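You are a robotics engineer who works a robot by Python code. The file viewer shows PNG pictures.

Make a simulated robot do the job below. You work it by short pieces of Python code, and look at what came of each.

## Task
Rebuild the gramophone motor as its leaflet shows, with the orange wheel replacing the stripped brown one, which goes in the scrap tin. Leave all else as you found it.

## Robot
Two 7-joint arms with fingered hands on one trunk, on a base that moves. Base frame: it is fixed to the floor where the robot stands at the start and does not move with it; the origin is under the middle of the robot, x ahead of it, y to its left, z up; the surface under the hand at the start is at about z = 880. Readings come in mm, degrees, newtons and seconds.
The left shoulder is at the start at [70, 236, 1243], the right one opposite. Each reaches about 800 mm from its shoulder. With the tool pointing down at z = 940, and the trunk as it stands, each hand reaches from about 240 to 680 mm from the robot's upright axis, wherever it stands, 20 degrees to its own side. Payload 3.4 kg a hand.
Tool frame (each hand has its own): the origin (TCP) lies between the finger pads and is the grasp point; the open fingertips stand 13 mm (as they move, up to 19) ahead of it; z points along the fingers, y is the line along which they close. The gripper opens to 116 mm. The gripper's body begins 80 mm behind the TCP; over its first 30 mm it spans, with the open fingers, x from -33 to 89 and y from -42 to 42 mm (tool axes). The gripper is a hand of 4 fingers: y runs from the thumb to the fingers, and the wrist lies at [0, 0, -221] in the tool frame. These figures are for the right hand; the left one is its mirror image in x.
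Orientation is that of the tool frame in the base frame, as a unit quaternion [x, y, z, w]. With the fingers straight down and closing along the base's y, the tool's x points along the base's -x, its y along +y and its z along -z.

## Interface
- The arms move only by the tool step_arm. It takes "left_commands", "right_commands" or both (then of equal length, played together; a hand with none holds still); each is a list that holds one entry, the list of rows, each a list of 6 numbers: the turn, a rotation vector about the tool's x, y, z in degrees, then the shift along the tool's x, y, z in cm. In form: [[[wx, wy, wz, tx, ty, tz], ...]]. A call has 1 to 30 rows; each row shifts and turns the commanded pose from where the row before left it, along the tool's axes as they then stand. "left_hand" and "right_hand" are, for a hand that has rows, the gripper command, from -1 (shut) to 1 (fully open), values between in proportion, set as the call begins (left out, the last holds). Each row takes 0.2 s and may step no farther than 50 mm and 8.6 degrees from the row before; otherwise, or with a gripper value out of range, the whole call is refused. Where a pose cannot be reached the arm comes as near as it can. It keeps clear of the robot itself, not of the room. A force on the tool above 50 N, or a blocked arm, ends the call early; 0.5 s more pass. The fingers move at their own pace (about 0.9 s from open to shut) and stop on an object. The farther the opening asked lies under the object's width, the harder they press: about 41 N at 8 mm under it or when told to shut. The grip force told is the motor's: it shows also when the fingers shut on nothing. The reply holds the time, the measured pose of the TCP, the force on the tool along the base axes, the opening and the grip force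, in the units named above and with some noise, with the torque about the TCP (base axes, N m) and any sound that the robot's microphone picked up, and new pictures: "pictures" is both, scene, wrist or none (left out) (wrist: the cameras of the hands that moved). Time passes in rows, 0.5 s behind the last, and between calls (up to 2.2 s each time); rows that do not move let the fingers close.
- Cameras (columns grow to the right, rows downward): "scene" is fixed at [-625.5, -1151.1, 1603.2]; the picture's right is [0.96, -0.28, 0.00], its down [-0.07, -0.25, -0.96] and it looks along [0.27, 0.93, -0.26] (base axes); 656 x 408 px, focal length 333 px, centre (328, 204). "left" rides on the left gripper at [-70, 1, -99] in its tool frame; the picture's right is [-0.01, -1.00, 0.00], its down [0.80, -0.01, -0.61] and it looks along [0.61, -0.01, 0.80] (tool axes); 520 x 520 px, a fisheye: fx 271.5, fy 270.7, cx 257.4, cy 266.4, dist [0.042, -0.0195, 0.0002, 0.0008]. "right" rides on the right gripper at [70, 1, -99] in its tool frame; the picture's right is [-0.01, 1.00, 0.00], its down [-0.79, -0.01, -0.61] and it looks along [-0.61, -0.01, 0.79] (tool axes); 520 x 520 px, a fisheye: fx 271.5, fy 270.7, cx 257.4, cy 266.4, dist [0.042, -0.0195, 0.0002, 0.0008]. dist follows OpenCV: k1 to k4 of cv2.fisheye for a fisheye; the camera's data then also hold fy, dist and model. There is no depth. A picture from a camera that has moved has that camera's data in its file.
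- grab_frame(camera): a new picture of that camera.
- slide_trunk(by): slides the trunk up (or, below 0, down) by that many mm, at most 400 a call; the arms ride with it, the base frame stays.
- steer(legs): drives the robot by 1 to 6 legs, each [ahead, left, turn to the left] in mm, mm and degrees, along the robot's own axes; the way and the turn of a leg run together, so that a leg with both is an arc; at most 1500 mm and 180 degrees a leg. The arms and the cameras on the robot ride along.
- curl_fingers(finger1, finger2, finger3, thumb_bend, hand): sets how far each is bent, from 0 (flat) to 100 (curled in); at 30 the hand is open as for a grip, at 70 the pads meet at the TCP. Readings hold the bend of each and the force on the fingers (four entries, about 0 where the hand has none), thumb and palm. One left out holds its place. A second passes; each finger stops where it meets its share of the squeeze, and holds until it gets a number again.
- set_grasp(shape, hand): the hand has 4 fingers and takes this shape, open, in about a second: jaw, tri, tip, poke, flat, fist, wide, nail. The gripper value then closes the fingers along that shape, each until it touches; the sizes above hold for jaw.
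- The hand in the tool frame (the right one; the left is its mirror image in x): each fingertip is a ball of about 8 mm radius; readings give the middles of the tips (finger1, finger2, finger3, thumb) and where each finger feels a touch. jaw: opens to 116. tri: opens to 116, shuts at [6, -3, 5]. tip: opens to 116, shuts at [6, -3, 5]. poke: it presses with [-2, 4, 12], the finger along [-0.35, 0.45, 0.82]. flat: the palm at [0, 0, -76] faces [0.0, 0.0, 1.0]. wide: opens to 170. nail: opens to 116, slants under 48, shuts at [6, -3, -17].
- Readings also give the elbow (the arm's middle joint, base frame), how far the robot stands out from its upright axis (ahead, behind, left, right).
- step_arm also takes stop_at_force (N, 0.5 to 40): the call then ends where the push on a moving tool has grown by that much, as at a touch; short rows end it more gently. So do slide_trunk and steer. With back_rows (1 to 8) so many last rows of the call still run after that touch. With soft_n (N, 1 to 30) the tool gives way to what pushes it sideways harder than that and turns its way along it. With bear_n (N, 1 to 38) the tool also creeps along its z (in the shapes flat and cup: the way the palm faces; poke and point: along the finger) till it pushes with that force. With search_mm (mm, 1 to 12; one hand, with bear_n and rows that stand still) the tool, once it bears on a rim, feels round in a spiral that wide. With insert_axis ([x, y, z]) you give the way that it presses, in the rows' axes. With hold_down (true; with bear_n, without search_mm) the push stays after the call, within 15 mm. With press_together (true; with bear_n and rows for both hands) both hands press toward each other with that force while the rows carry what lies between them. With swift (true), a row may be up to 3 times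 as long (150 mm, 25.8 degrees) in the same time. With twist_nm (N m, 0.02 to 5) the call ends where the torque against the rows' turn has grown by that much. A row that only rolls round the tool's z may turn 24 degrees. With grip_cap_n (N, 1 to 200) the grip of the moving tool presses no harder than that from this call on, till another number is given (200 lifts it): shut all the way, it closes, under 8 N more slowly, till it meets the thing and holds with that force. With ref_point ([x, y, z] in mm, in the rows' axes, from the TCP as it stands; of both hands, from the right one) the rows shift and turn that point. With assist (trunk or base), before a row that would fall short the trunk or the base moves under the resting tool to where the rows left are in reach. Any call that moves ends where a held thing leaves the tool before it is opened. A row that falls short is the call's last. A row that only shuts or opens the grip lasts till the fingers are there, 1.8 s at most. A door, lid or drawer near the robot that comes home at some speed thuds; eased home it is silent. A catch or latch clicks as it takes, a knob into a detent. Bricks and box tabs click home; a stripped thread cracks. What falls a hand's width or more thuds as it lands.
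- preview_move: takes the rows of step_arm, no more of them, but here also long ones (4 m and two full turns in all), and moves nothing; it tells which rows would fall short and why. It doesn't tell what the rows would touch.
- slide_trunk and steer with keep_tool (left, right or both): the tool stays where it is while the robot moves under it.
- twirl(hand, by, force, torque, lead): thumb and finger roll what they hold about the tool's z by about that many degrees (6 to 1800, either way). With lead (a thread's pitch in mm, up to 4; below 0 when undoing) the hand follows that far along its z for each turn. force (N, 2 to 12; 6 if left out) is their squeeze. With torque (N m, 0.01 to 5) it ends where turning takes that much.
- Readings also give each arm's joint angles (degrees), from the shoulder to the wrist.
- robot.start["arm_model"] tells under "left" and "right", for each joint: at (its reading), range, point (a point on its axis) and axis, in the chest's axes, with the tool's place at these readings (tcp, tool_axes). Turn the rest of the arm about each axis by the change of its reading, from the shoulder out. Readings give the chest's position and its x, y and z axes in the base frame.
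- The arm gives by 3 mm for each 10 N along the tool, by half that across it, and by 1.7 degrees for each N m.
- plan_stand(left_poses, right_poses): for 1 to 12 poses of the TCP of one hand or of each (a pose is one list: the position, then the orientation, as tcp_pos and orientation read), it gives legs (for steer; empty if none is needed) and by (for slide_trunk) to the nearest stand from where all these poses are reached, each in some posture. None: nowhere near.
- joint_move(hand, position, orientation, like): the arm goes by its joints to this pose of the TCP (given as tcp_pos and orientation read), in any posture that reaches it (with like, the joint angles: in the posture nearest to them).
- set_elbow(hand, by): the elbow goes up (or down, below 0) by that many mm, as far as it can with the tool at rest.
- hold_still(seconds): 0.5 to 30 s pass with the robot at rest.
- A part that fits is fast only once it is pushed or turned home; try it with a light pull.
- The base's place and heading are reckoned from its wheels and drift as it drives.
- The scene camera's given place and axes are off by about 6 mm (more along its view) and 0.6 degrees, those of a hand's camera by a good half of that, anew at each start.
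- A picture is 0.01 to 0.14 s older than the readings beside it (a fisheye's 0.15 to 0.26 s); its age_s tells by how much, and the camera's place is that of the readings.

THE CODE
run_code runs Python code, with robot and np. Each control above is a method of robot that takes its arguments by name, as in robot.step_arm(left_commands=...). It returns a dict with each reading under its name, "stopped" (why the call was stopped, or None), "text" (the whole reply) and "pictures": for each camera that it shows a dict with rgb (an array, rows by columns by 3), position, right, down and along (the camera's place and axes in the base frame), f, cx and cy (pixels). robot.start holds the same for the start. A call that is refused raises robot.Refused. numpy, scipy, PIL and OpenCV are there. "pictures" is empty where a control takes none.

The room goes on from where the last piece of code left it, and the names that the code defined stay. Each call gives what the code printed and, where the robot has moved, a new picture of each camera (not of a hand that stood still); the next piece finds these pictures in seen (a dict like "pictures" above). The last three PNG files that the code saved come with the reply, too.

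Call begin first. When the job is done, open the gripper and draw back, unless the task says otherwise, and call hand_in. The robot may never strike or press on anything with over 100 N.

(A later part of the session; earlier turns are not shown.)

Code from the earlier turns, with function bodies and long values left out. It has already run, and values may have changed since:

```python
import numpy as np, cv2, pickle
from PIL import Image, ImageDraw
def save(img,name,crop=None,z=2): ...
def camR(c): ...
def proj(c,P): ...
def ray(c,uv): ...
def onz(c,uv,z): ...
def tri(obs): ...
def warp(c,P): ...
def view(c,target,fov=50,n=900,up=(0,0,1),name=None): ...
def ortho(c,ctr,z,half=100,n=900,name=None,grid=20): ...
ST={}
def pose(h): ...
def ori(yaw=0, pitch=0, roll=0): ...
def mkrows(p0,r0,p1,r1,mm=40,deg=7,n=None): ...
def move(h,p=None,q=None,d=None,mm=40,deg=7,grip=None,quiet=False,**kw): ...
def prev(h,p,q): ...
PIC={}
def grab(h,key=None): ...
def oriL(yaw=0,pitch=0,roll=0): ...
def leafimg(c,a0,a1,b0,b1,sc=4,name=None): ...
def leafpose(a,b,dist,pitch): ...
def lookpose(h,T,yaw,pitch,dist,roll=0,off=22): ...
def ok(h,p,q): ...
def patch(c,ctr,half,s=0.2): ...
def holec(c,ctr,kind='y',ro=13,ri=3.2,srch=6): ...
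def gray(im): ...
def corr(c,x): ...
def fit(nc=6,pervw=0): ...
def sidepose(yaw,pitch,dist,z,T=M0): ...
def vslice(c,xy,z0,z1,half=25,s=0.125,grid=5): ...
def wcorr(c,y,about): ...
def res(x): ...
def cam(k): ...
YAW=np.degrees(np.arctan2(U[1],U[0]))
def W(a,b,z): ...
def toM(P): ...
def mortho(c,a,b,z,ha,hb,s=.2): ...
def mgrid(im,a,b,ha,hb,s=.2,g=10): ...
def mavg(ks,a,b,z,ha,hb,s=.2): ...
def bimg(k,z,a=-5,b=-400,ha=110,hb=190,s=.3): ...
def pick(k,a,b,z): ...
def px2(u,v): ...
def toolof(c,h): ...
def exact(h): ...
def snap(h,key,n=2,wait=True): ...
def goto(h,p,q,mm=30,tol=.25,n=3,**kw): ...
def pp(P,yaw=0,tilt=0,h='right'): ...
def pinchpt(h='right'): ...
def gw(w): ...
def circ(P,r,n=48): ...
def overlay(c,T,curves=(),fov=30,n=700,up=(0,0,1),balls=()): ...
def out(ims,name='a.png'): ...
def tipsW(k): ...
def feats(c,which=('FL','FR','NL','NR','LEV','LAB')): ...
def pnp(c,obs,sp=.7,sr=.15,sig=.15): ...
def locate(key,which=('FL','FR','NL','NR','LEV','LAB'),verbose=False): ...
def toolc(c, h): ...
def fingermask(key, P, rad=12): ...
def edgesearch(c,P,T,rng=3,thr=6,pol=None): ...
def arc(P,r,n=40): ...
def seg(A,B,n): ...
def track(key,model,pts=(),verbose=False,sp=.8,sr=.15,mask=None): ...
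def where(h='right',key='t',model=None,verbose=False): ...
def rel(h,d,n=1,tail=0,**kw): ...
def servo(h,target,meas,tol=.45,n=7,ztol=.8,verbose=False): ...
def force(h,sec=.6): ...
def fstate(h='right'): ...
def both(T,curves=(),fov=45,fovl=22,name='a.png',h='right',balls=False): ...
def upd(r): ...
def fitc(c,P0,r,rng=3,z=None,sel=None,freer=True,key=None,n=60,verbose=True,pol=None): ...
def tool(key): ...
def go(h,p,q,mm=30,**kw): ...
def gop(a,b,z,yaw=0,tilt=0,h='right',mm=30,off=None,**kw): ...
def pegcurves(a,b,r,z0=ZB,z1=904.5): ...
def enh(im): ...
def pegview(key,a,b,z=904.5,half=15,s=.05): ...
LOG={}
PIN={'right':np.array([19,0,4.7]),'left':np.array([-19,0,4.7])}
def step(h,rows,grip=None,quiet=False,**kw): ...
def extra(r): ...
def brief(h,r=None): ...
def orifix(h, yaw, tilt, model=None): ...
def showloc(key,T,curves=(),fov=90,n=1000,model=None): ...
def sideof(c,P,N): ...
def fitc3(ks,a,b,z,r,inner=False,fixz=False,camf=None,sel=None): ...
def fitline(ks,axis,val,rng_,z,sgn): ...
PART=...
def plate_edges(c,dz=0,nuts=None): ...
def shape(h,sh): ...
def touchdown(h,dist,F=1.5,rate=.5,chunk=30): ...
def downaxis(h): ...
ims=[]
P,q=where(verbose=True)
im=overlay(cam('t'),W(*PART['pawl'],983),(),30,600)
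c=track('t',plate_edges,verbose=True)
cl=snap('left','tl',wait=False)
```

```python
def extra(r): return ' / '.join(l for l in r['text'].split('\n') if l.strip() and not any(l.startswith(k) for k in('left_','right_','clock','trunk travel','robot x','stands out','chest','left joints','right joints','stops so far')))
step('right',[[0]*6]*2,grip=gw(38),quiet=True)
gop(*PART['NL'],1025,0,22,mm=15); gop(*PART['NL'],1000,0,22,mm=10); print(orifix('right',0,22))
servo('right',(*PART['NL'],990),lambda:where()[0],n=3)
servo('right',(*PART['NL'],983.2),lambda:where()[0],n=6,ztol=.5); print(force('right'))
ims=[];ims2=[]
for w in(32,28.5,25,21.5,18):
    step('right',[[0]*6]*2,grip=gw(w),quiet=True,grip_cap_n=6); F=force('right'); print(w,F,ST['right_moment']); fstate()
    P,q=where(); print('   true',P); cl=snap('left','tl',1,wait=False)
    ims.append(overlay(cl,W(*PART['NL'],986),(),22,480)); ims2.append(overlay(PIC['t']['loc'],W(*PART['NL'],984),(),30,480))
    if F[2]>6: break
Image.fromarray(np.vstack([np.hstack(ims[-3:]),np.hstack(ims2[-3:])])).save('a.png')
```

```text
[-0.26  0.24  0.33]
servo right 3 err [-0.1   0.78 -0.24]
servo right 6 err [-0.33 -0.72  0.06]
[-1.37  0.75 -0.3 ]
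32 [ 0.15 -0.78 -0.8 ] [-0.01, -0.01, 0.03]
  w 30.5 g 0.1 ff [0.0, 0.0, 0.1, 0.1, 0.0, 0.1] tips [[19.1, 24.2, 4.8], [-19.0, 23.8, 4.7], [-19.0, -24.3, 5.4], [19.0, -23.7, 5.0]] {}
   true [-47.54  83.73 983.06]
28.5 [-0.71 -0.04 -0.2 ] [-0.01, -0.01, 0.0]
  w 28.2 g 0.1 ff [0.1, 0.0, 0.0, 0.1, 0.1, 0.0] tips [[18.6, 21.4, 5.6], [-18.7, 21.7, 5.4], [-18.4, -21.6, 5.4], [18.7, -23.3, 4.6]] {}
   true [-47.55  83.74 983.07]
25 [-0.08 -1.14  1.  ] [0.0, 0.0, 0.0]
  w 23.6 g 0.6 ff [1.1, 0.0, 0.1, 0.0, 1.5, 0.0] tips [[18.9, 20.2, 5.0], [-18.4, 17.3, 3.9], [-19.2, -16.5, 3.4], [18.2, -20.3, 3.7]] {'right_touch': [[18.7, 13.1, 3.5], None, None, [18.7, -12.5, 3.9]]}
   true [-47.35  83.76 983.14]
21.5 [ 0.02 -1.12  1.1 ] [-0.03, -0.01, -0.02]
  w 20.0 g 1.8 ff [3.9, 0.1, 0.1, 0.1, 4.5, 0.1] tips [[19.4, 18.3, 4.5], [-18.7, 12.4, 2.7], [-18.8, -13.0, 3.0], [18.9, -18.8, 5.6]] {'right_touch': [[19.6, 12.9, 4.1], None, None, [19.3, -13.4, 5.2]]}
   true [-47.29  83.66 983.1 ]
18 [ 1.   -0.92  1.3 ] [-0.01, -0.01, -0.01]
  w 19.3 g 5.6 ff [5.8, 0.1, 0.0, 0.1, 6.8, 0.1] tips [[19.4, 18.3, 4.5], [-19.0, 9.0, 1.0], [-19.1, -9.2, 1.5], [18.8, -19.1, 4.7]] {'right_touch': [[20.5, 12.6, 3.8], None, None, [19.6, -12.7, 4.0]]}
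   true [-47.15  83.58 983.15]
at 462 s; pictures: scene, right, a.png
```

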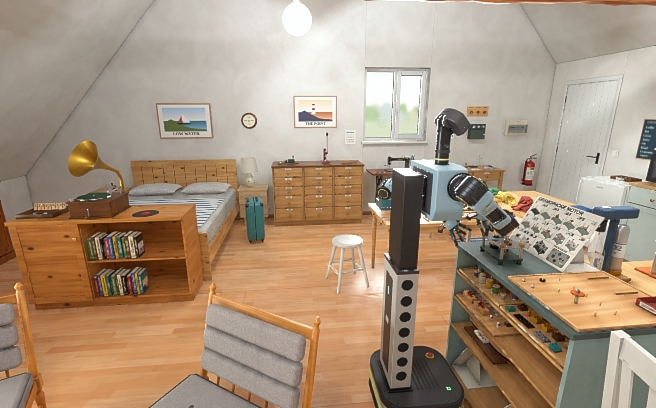

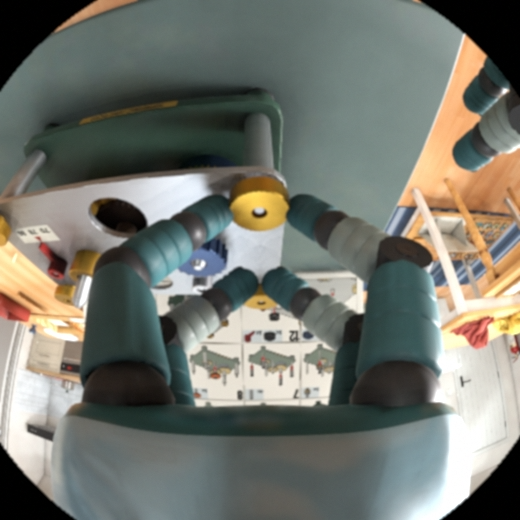

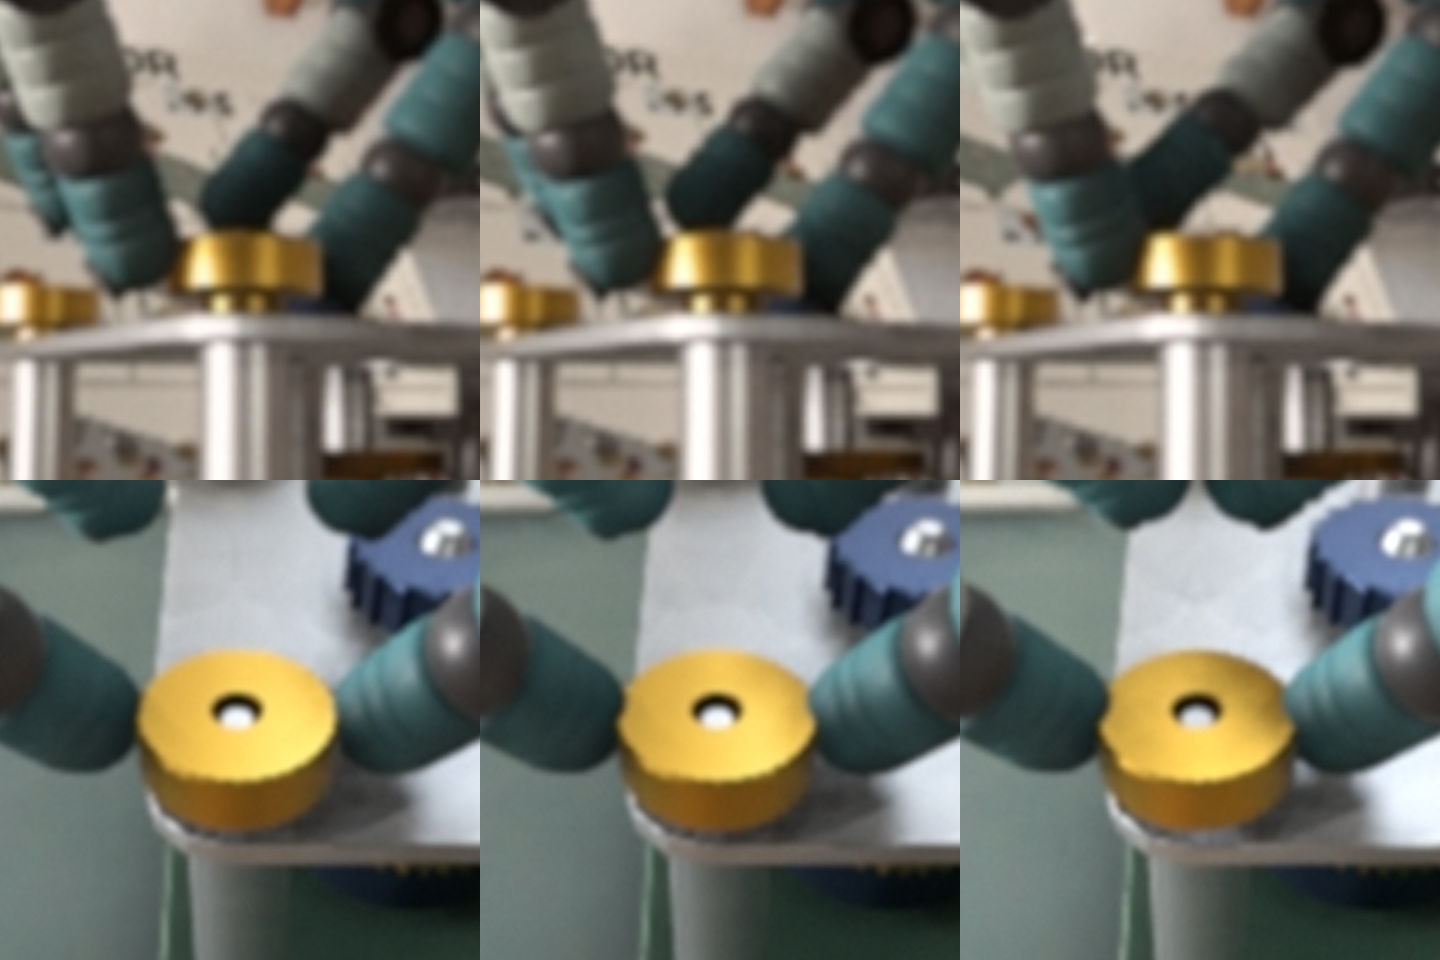

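```python
step('right',[[0]*6]*3,grip=gw(14),quiet=True,grip_cap_n=12); print(force('right')); fstate(); print(where()[0])
for i in range(5):
    rel('right',(0,0,1)); F=force('right'); print(F,ST['right_finger forces'],ST.get('right_touch'),where()[0])
    if F[2]<-6: break
both(W(*PART['NL'],984),fov=30,fovl=25)
```

```text
[ 3.1  -0.21  0.  ]
  w 18.4 g 11.6 ff [11.2, 0.1, 0.0, 0.0, 12.4, 0.1] tips [[19.2, 17.9, 5.0], [-19.1, 5.8, -0.2], [-19.2, -5.9, 1.2], [19.0, -17.9, 3.9]] {'right_touch': [[20.1, 12.4, 4.4], None, None, [20.3, -13.4, 3.8]]}
[-46.83  83.43 983.01]
[ 2.21 -0.89  0.7 ] [11.5, 0.0, 0.0, 0.0, 12.4, 0.1] [[20.2, 13.1, 4.3], None, None, [19.7, -12.9, 4.0]] [-46.8   83.46 982.99]
[ 4.51 -0.64 -2.4 ] [11.5, 0.0, 0.0, 0.0, 12.2, 0.0] [[20.0, 12.5, 3.5], None, None, [20.1, -12.8, 3.7]] [-46.82  83.47 983.37]
[ 3.34  1.68 -4.  ] [11.6, 0.1, 0.1, 0.0, 10.2, 0.1] [[19.8, 13.0, 3.3], None, None, [19.6, -13.0, 4.0]] [-46.94  83.14 983.95]
[ 2.02  0.09 -4.8 ] [11.1, 0.1, 0.0, 0.0, 10.7, 0.0] [[20.1, 13.4, 3.8], None, None, [20.0, -12.3, 4.0]] [-46.98  83.25 984.39]
[2.32 0.66 4.8 ] [16.5, 0.0, 0.0, 0.0, 13.3, 0.1] [[22.4, 13.4, 11.6], None, None, [22.7, -13.0, 10.9]] [-47.5   83.28 990.13]
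at 472 s; pictures: scene, right, a.png
```

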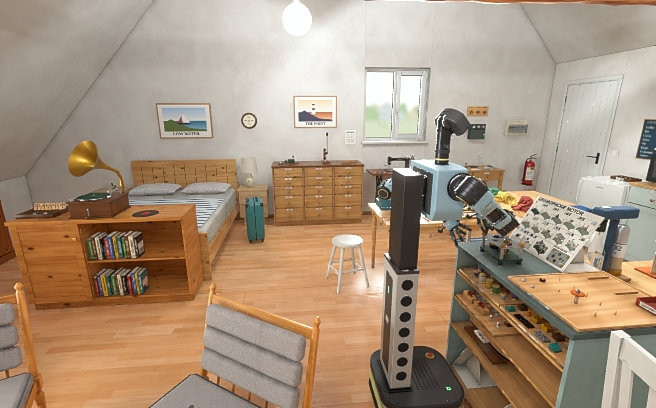

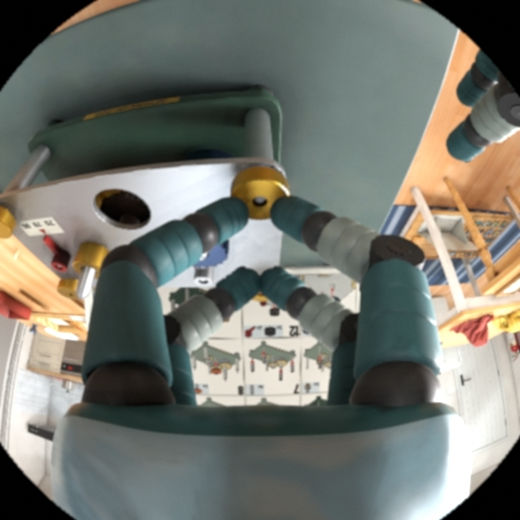

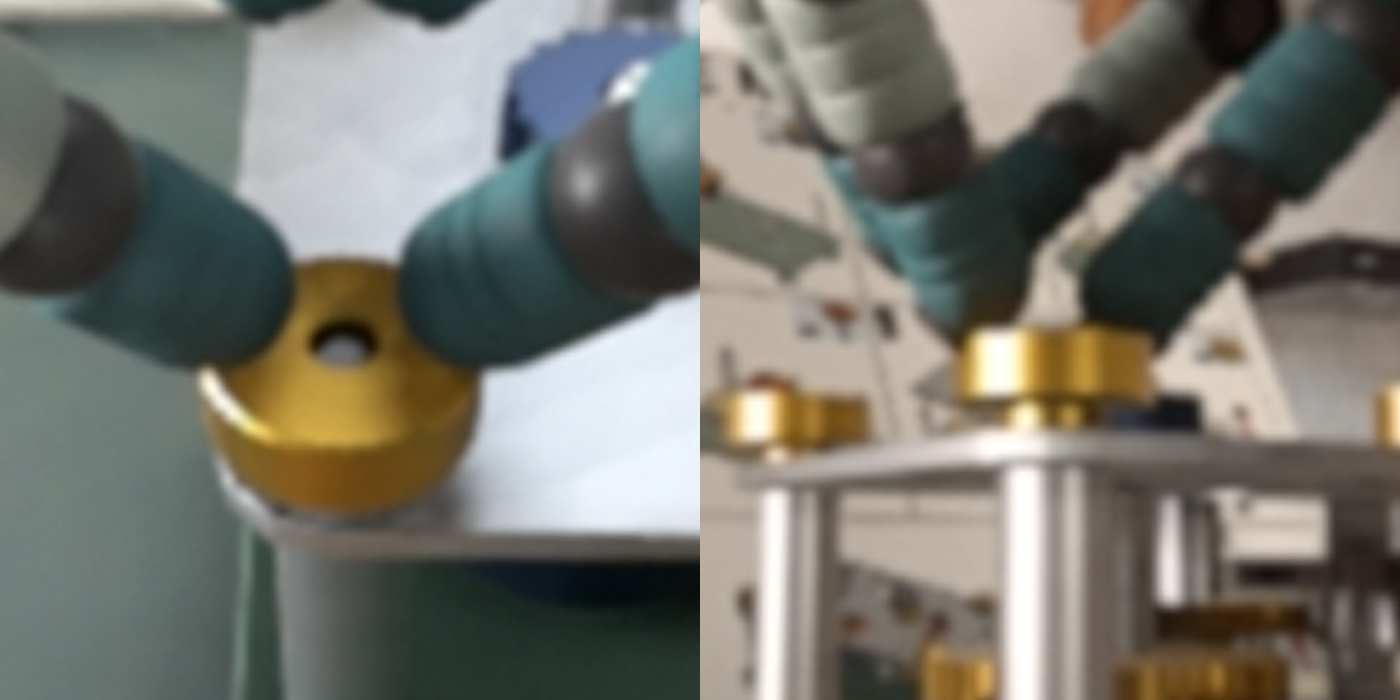

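```python
rel('right',(0,0,3)); step('right',[[0]*6]*2,grip=gw(38),quiet=True,grip_cap_n=6); rel('right',(0,0,30),3)
step('right',[[0]*6]*2,grip=gw(21),quiet=True)
def zservo(h,target,meas,zlo,zhi,tol=.55,n=14):
    t=np.array(target,float)
    for i in range(n+1):
        P=meas(); e=t-P; F=ST[h+'_contact_force'][2]
        if np.hypot(e[0],e[1])<tol and zlo<=P[2]<=zhi and F<1.8: break
        if i==n: print('  zservo: not met'); break
        d=e*(1 if np.linalg.norm(e)>2 else .55)
        if F>=1.8: d[2]=max(d[2],.5)
        rel(h,d,max(1,int(np.ceil(np.linalg.norm(d)/8))))
    print('zservo',i,P,'Fz',F); return P
def liftrows(h,ds,still=0):
    up=pose(h)[1].inv().apply([0,0,1]); return [[0]*6]*still+[[0,0,0]+[float(x) for x in up*d/10] for d in ds]
gop(*PART['pawl'],1020,0,8,mm=15); gop(*PART['pawl'],998,0,8,mm=10); print(orifix('right',0,8))
servo('right',(26.8,44.3,986),lambda:where()[0],n=3)
zservo('right',(26.8,44.3,982.75),lambda:where()[0],982.45,983.0)
for w in(16,12.5,9):
    step('right',[[0]*6],grip=gw(w),quiet=True,grip_cap_n=6); print(w,ST['right_contact_force']); fstate()
    if ST['right_contact_force'][2]>4: break
P,q=where(); print(P); PIC['pawl_grip']=PIC['t']; out([overlay(PIC['t']['loc'],W(*PART['pawl'],983),(),30,600)])
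```

```text
[-0.2   0.08  0.11]
servo right 3 err [ 0.56 -0.13 -0.52]
zservo 1 [ 27.08  44.07 982.6 ] Fz 0.3
16 [-0.7, -0.3, -0.2]
  w 15.4 g 0.0 ff [0.0, 0.0, 0.1, 0.0, 0.0, 0.0] tips [[18.7, 15.2, 4.1], [-18.9, 14.5, 5.4], [-18.9, -15.3, 5.0], [18.5, -16.1, 4.4]] {}
12.5 [0.2, 0.4, 0.0]
  w 12.3 g 0.0 ff [0.1, 0.0, 0.0, 0.0, 0.1, 0.0] tips [[19.2, 13.7, 4.1], [-19.4, 12.7, 4.3], [-18.6, -13.8, 5.1], [18.1, -14.1, 4.8]] {}
9 [0.7, -1.2, 0.2]
  w 9.8 g 5.6 ff [4.7, 0.0, 0.1, 0.0, 4.7, 0.0] tips [[19.0, 12.0, 4.3], [-18.8, 7.3, 2.6], [-18.8, -7.0, 1.9], [18.1, -11.5, 4.1]] {'right_touch': [[18.8, 5.7, 3.5], None, None, [17.9, -5.7, 4.2]]}
[ 27.04  44.03 982.58]
at 488 s; pictures: scene, right, a.png
```

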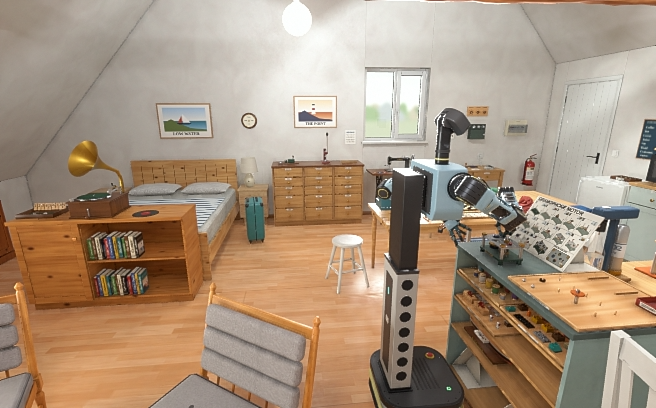

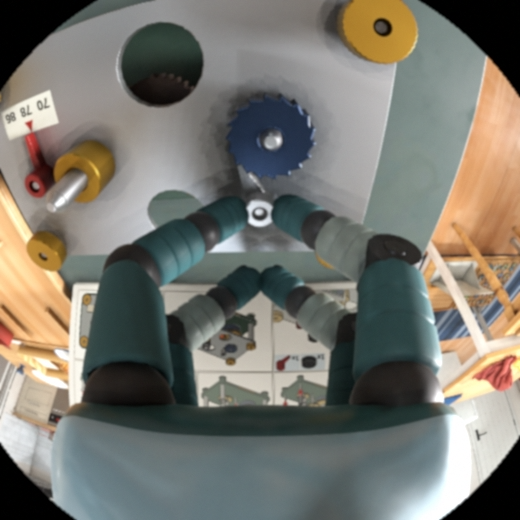

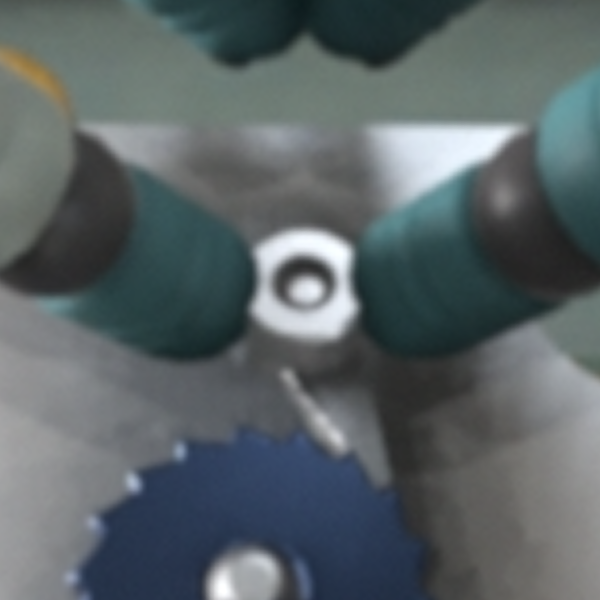

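```python
r=step('right',liftrows('right',[3,3],1),grip=gw(5),grip_cap_n=9); fstate(); print(force('right'))
P,q=where(); print(P); cl=snap('left','tl',wait=False)
out([overlay(PIC['t']['loc'],W(*PART['pawl'],988),(),30,600),overlay(cl,W(*PART['pawl'],988),(),20,600)])
```

```text
right p [702.6 167.7 996.2] zax [ 0.14 -0.03 -0.99] yaw -11.0 F [-0.3, 0.1, -0.3] M [-0.01, -0.01, 0.02] w 9.4 g 9.1 t 488.6 
  w 9.4 g 9.1 ff [8.3, 0.1, 0.0, 0.0, 8.5, 0.0] tips [[19.0, 12.0, 4.3], [-19.0, 5.7, 1.9], [-18.3, -5.9, 1.3], [18.1, -11.5, 4.1]] {'right_touch': [[19.7, 6.8, 4.1], None, None, [17.6, -6.5, 4.4]]}
[ 0.35 -0.24  0.2 ]
[ 26.97  44.15 989.04]
at 490 s; pictures: scene, right, a.png
```

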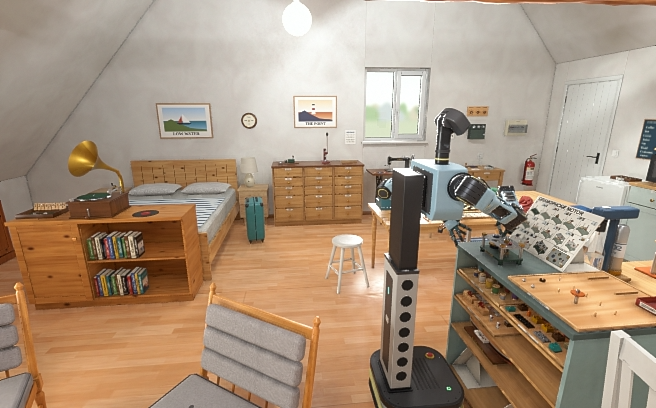

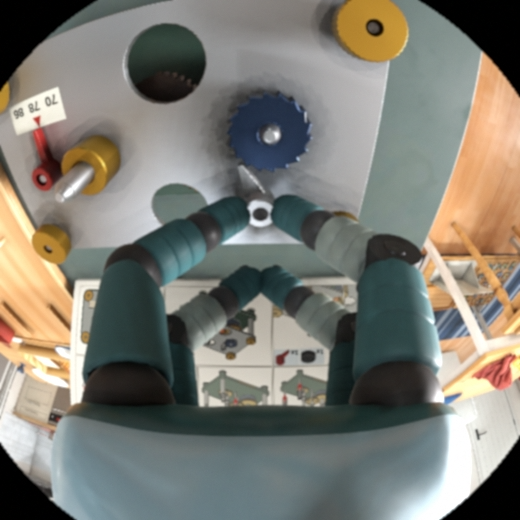

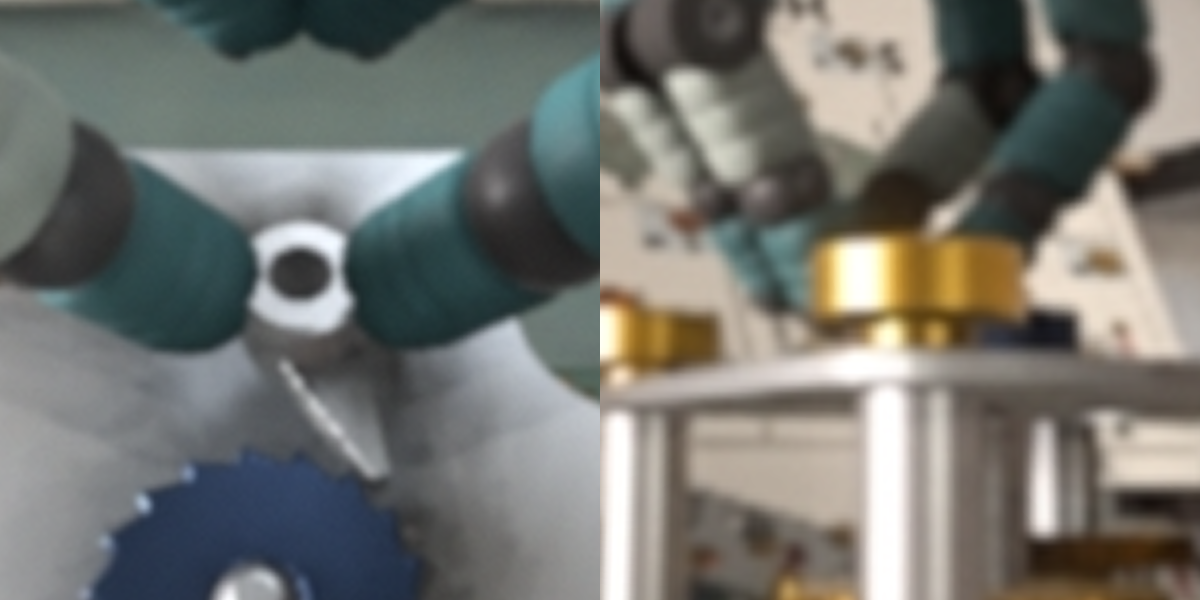

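```python
rel('right',(0,0,35),5,grip_cap_n=6)
def inhand(h,dz,r,key='t',outer=False,new=True,verbose=True):
    c=snap(h,key,2) if new else cam(key); p,q=tool(key); Pc=p+q.apply(PIN[h])+[0,0,dz]
    sel=(lambda N,P:sideof(c,P,N)<-.15) if outer else None
    Ph,rh=fitc(c,Pc,r,sel=sel,freer=not outer,verbose=False); o=q.inv().apply(Ph-p)
    if verbose: print('inhand',o,'r %.2f'%rh,'offset from pinch (a,b)',(toM(Ph)-toM(Pc))[:2])
    return Ph,rh,o
Ph,rh,o=inhand('right',1.4,3.2); HOLD=o
im0=overlay(cam('t'),Ph,[circ(Ph,rh)],22,600)
gop(*PART['pawl'],1040,0,8); gop(107.3,-274,1030,0,8); gop(107.3,-274,948,0,8,mm=20)
Ph,rh,o=inhand('right',1.4,3.2); print('held at',toM(Ph))
out([im0,pegview('t',107.3,-274)])
```

```text
inhand [17.7   0.1   3.47] r 3.22 offset from pinch (a,b) [1.12 0.1 ]
inhand [18.12  0.98  3.41] r 3.20 offset from pinch (a,b) [0.7  0.98]
held at [ 108.7  -273.1   950.03]
at 498 s; pictures: scene, right, a.png
```

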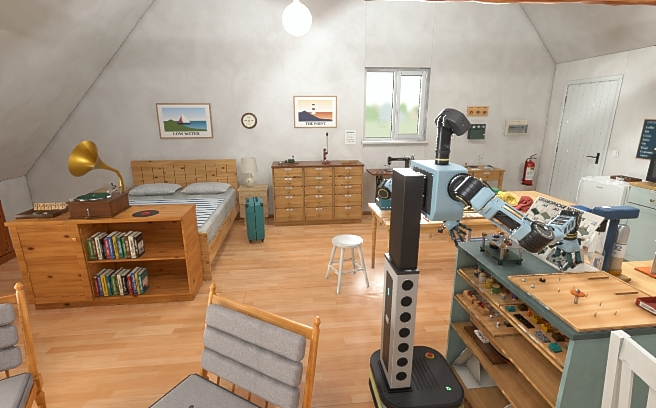

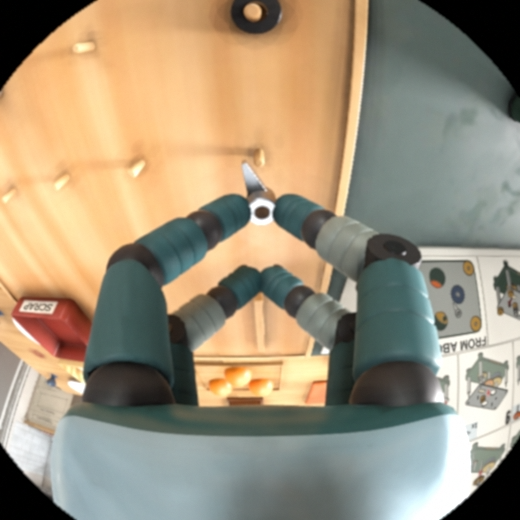

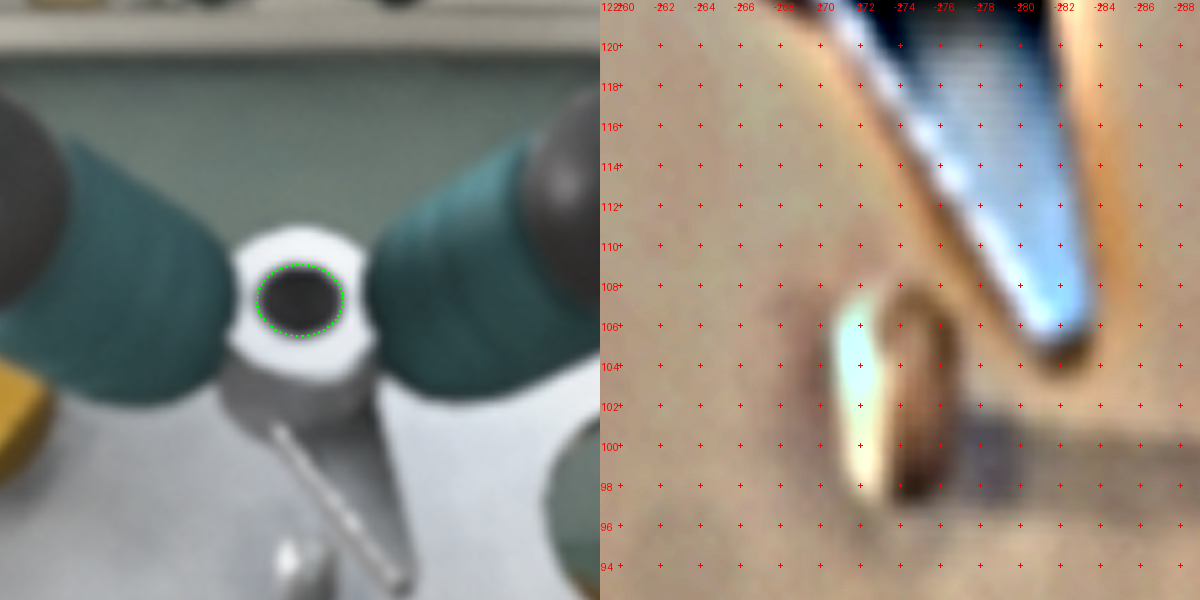

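```python
rel('right',(-2.9,-.7,-28),4)
hit=touchdown('right',26,F=2,rate=.9); print(hit,pinchpt(),force('right')); fstate()
c=snap('right','t'); out([overlay(c,W(106,-274,900),(),30,600)])
```

```text
STOP: stopped in row 26 (right hand): the force on the tool changed by as much as was asked; the commanded pose now 
True [ 108.11 -273.56  899.41] [-0.71 -0.04 -0.4 ]
  w 7.9 g 6.1 ff [5.6, 0.1, 0.0, 0.1, 6.0, 0.0] tips [[19.7, 12.5, 5.2], [-19.2, 6.0, 3.3], [-18.7, -5.9, 3.5], [18.3, -12.4, 3.8]] {'right_touch': [[19.6, 6.4, 5.1], None, None, [18.1, -6.2, 4.0]]}
at 506 s; pictures: scene, right, a.png
```

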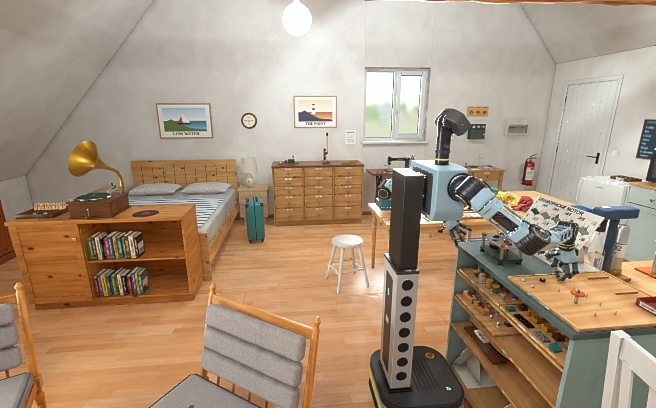

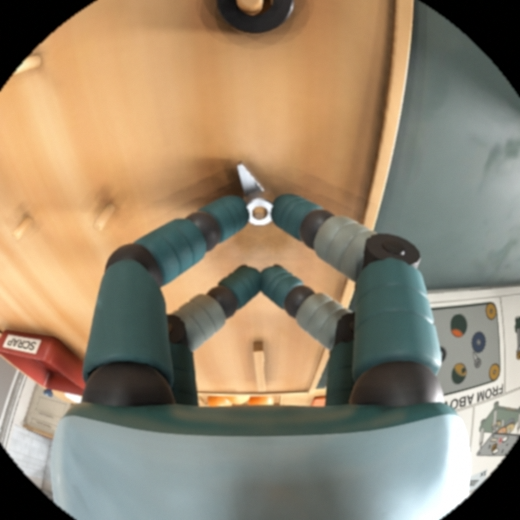

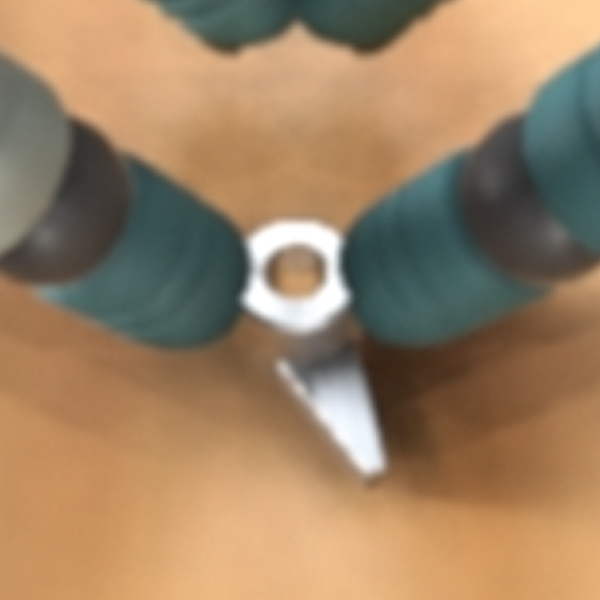

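```python
hit=touchdown('right',4,F=2,rate=.4); print(hit,pinchpt(),force('right')); LOG['pawl_put']=pinchpt()
rel('right',(0,0,.6)); step('right',[[0]*6]*2,grip=gw(24),quiet=True); rel('right',(0,0,30),3)
c=snap('right','pawl_parked'); im0=overlay(c,W(106,-274,900),(),25,600)
gop(107,-274,1030,0,8); step('right',[[0]*6],grip=gw(40),quiet=True)
gop(*PART['ratchet'],1035,0,15); gop(*PART['ratchet'],1000,0,22,mm=12); print(orifix('right',0,22))
servo('right',(-4.05,47.9,986),lambda:where()[0],n=3)
out([im0,overlay(PIC['t']['loc'],W(-4,47.6,983),[circ(W(*PART['ratchet'],983),15.7)],35,600)])
```

```text
STOP: stopped in row 6 (right hand): the force on the tool changed by as much as was asked; the commanded pose now l
True [ 107.49 -272.62  899.5 ] [0.79 0.66 0.8 ]
[-0.14  0.02  0.15]
servo right 1 err [ 0.43 -0.04  0.09]
at 521 s; pictures: scene, right, a.png
```

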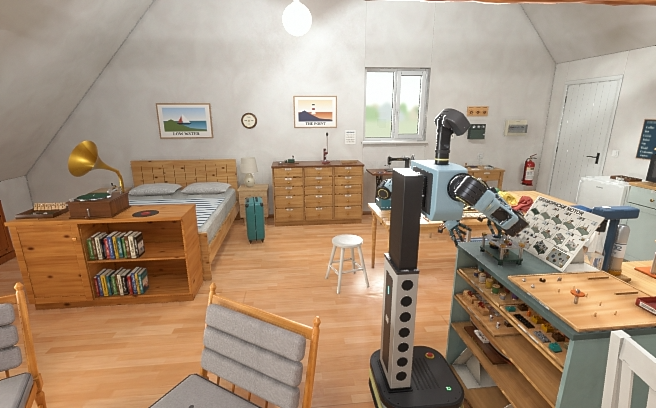

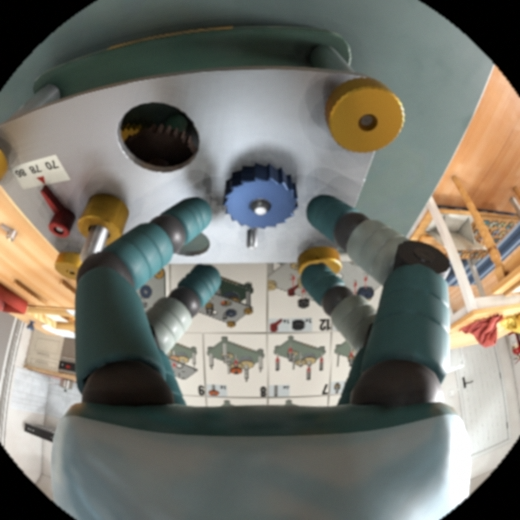

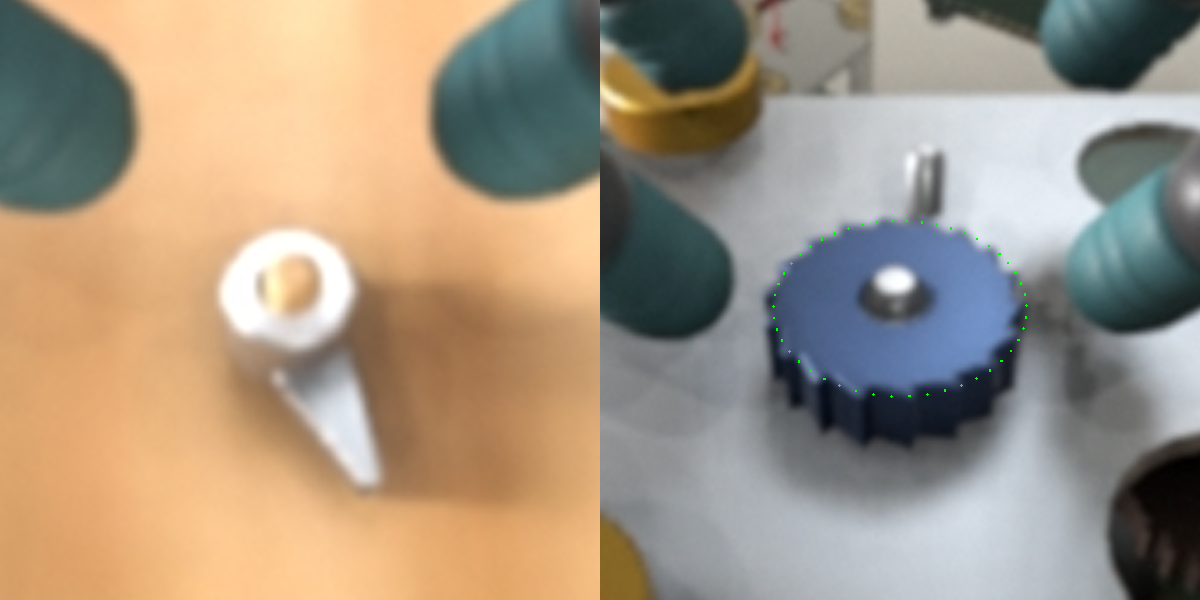

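```python
ZB=889.6
step('right',[[0]*6],grip=gw(36),quiet=True)
zservo('right',(-4.05,48.0,982.4),lambda:where()[0],982.1,982.6)
for w in(32.5,29):
    step('right',[[0]*6],grip=gw(w),quiet=True,grip_cap_n=6); print(w,ST['right_contact_force']); fstate()
P,q=where(); print(P); out([overlay(PIC['t']['loc'],W(*PART['ratchet'],983),(),30,600)])
```

```text
zservo 1 [ -3.64  48.02 982.35] Fz 0.3
32.5 [0.7, 0.0, 0.0]
  w 32.0 g 0.0 ff [0.1, 0.0, 0.0, 0.0, 0.0, 0.1] tips [[19.4, 23.4, 4.5], [-19.0, 23.4, 3.6], [-19.6, -23.2, 4.0], [18.2, -24.5, 5.1]] {}
29 [-0.4, 1.0, 0.1]
  w 29.0 g 0.1 ff [0.2, 0.0, 0.0, 0.0, 0.0, 0.0] tips [[18.7, 22.3, 4.1], [-18.9, 21.2, 3.4], [-18.5, -22.1, 5.2], [17.8, -21.8, 3.9]] {}
[ -3.6   47.85 982.37]
at 525 s; pictures: scene, right, a.png
```

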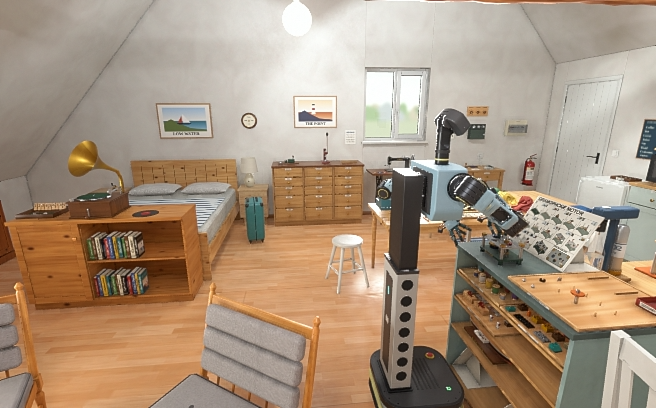

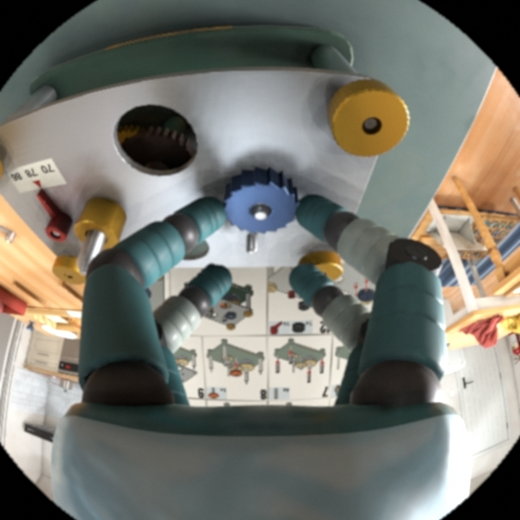

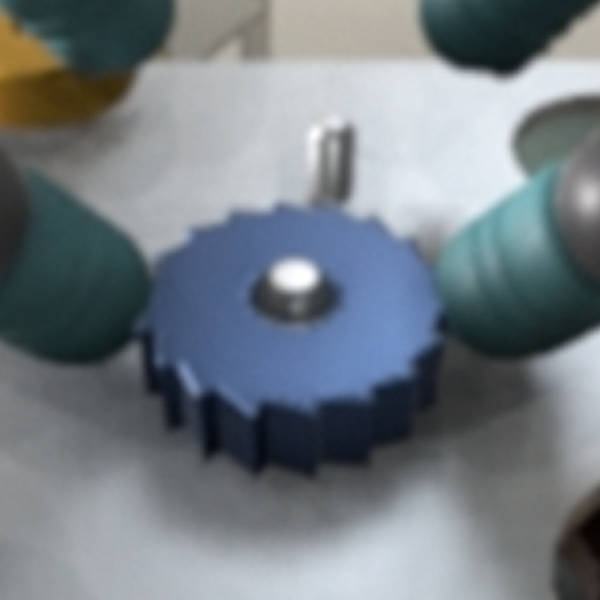

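```python
step('right',[[0]*6],grip=gw(25.5),quiet=True,grip_cap_n=6); print(ST['right_contact_force']); fstate()
rel('right',(0,0,-1.0)); print(ST['right_contact_force']); fstate()
if ST['right_contact_force'][2]<8:
    r=step('right',liftrows('right',[3.5,3.5],1),grip=gw(21),grip_cap_n=12); fstate(); print(force('right'))
P,q=where(); print(P); cl=snap('left','tl',wait=False)
out([overlay(PIC['t']['loc'],W(*PART['ratchet'],986),(),30,600),overlay(cl,W(*PART['ratchet'],986),(),20,600)])
```

```text
[0.9, -0.9, 1.2]
  w 22.5 g 1.3 ff [1.4, 0.0, 0.0, 0.0, 0.8, 0.0] tips [[19.3, 18.3, 3.5], [-18.7, 15.2, 4.0], [-19.6, -14.5, 3.8], [17.5, -19.4, 4.3]] {'right_touch': [[20.5, 17.3, 5.4], None, None, [19.9, -14.8, 3.9]]}
[1.0, -0.3, 3.5]
  w 25.4 g 1.3 ff [0.1, 0.0, 0.0, 0.1, 0.1, 0.0] tips [[19.4, 21.3, 5.4], [-18.3, 19.0, 4.0], [-19.2, -18.0, 4.1], [19.7, -22.1, 4.8]] {}
right p [671.8 178.  997.7] zax [ 0.37 -0.07 -0.93] yaw -11.1 F [-1.9, 0.6, 0.9] M [0.03, 0.05, 0.02] w 17.0 g 1.4 t 528.6 
  w 17.0 g 1.4 ff [0.7, 0.1, 0.0, 0.0, 1.3, 0.1] tips [[18.8, 14.8, 3.7], [-19.1, 14.2, 4.2], [-18.9, -13.2, 4.3], [18.6, -15.5, 4.0]] {'right_touch': [[21.9, 16.6, 10.5], None, None, [20.0, -14.9, 9.2]]}
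[ 0.33 -0.65  2.4 ]
[ -3.    47.44 987.25]
at 530 s; pictures: scene, right, a.png
```

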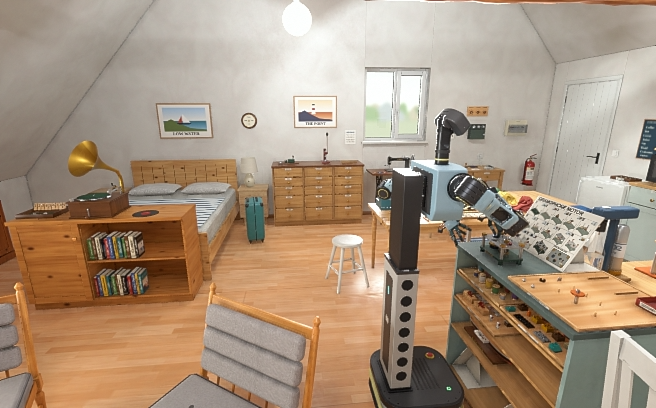

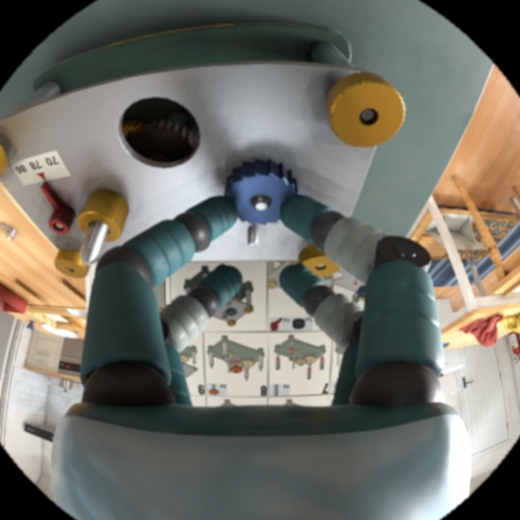

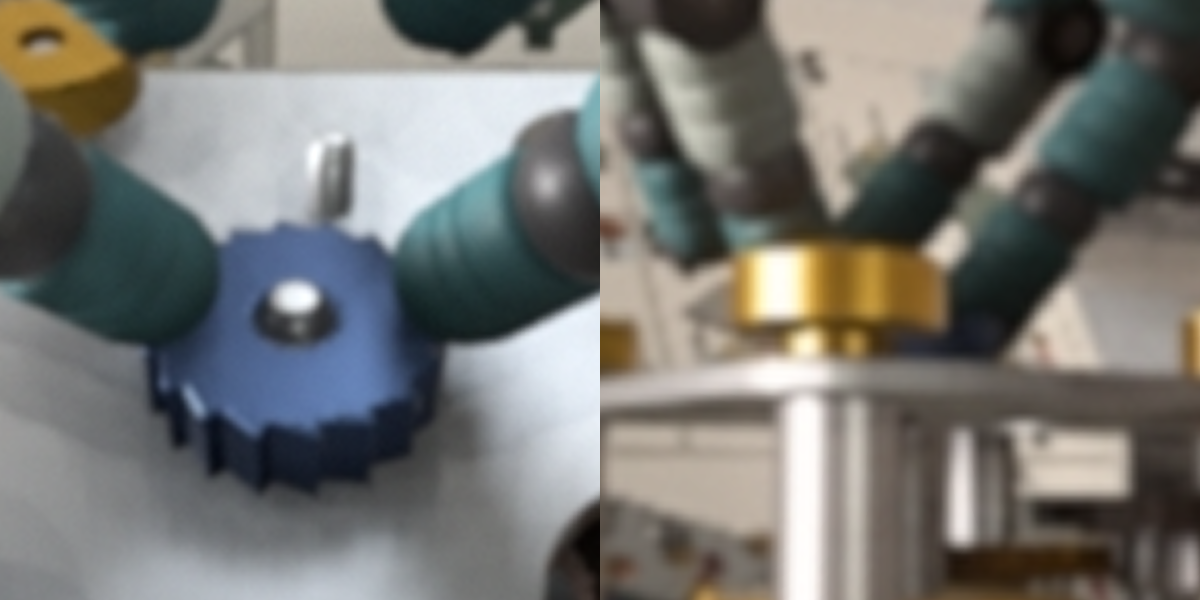

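```python
rel('right',(0,0,2)); step('right',[[0]*6]*2,grip=gw(37),quiet=True,grip_cap_n=6)
servo('right',(-4.3,47.9,986),lambda:where()[0],n=2)
zservo('right',(-4.5,47.9,982.45),lambda:where()[0],982.15,982.7)
ims=[]
for w in(30,26.5,23,19.5):
    step('right',[[0]*6]*2,grip=gw(w),quiet=True,grip_cap_n=6); print(w,ST['right_contact_force']); fstate()
    P,q=where(); print('  ',P,ST['right_contact_force']); fstate(); c=PIC['t']['loc']; p,q=toolc(c,'right'); PIC['rt%d'%w]=PIC['t']
    ims.append(overlay(c,W(*PART['ratchet'],983),[circ(W(*PART['ratchet'],983),15.7)],28,640,balls=[(p+q.apply(ST['right_fingertips'][i]),7.7) for i in(0,3)]))
    if ST['right_contact_force'][2]>8: break
while len(ims)<4: ims.append(ims[-1]*0)
Image.fromarray(np.vstack([np.hstack(ims[:2]),np.hstack(ims[2:])])).save('a.png')
```

```text
servo right 1 err [-0.12 -0.11 -0.28]
zservo 1 [ -4.22  48.15 982.59] Fz -0.1
30 [-0.3, 0.2, 0.3]
  w 28.7 g 1.3 ff [1.8, 0.0, 0.0, 0.0, 1.7, 0.0] tips [[18.8, 22.1, 3.7], [-19.7, 17.4, 2.5], [-19.2, -17.2, 3.1], [18.6, -21.9, 3.5]] {'right_touch': [[19.1, 14.8, 5.1], None, None, [18.7, -16.5, 5.2]]}
   [ -4.35  48.16 982.91] [0.5, -0.2, 1.0]
  w 28.8 g 0.7 ff [1.1, 0.0, 0.1, 0.0, 0.9, 0.1] tips [[19.0, 22.4, 5.1], [-19.5, 20.2, 3.7], [-18.9, -19.5, 3.2], [18.6, -21.9, 3.5]] {'right_touch': [[18.6, 14.2, 5.3], None, None, [19.3, -15.7, 5.3]]}
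26.5 [0.4, 0.7, 0.9]
  w 26.5 g 1.3 ff [2.9, 0.1, 0.0, 0.0, 2.7, 0.1] tips [[19.0, 22.4, 5.1], [-18.6, 15.3, 4.0], [-19.4, -16.9, 2.5], [18.6, -21.9, 3.5]] {'right_touch': [[18.7, 15.7, 4.9], None, None, [19.4, -15.9, 5.2]]}
   [ -4.44  48.19 983.07] [-1.3, -0.3, 0.4]
  w 26.2 g 0.7 ff [2.1, 0.0, 0.1, 0.1, 2.3, 0.0] tips [[19.0, 22.4, 5.1], [-19.2, 17.6, 3.5], [-18.4, -19.5, 4.0], [18.1, -22.1, 5.1]] {'right_touch': [[18.6, 14.4, 4.6], None, None, [18.3, -17.0, 4.6]]}
23 [-0.4, 1.0, 1.2]
  w 25.9 g 3.3 ff [3.4, 0.1, 0.1, 0.0, 3.3, 0.1] tips [[19.1, 20.5, 3.0], [-18.7, 12.7, 1.7], [-19.4, -14.1, 2.8], [17.5, -22.2, 3.6]] {'right_touch': [[18.9, 15.2, 3.9], None, None, [19.0, -16.3, 5.2]]}
   [ -3.77  48.29 982.83] [-1.2, 1.3, 1.1]
  w 25.5 g 3.3 ff [3.1, 0.0, 0.0, 0.0, 3.1, 0.0] tips [[19.1, 20.5, 3.0], [-19.1, 15.5, 2.6], [-18.5, -15.6, 4.0], [18.3, -22.0, 5.2]] {'right_touch': [[19.1, 14.9, 5.2], None, None, [18.7, -16.7, 5.0]]}
19.5 [-0.5, 0.1, 0.7]
  w 25.5 g 3.0 ff [3.2, 0.0, 0.1, 0.0, 3.2, 0.0] tips [[19.1, 20.5, 3.0], [-19.1, 15.5, 2.6], [-18.5, -15.6, 4.0], [18.3, -22.0, 5.2]] {'right_touch': [[19.6, 15.3, 5.5], None, None, [18.7, -15.8, 5.0]]}
   [ -3.77  48.32 982.81] [-0.6, -0.1, 1.0]
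  w 25.5 g 2.9 ff [3.2, 0.0, 0.1, 0.0, 3.1, 0.1] tips [[19.1, 20.5, 3.0], [-19.1, 15.5, 2.6], [-18.5, -15.6, 4.0], [18.3, -22.0, 5.2]] {'right_touch': [[19.3, 14.6, 5.6], None, None, [19.0, -15.8, 4.4]]}
at 541 s; pictures: scene, right, a.png
```

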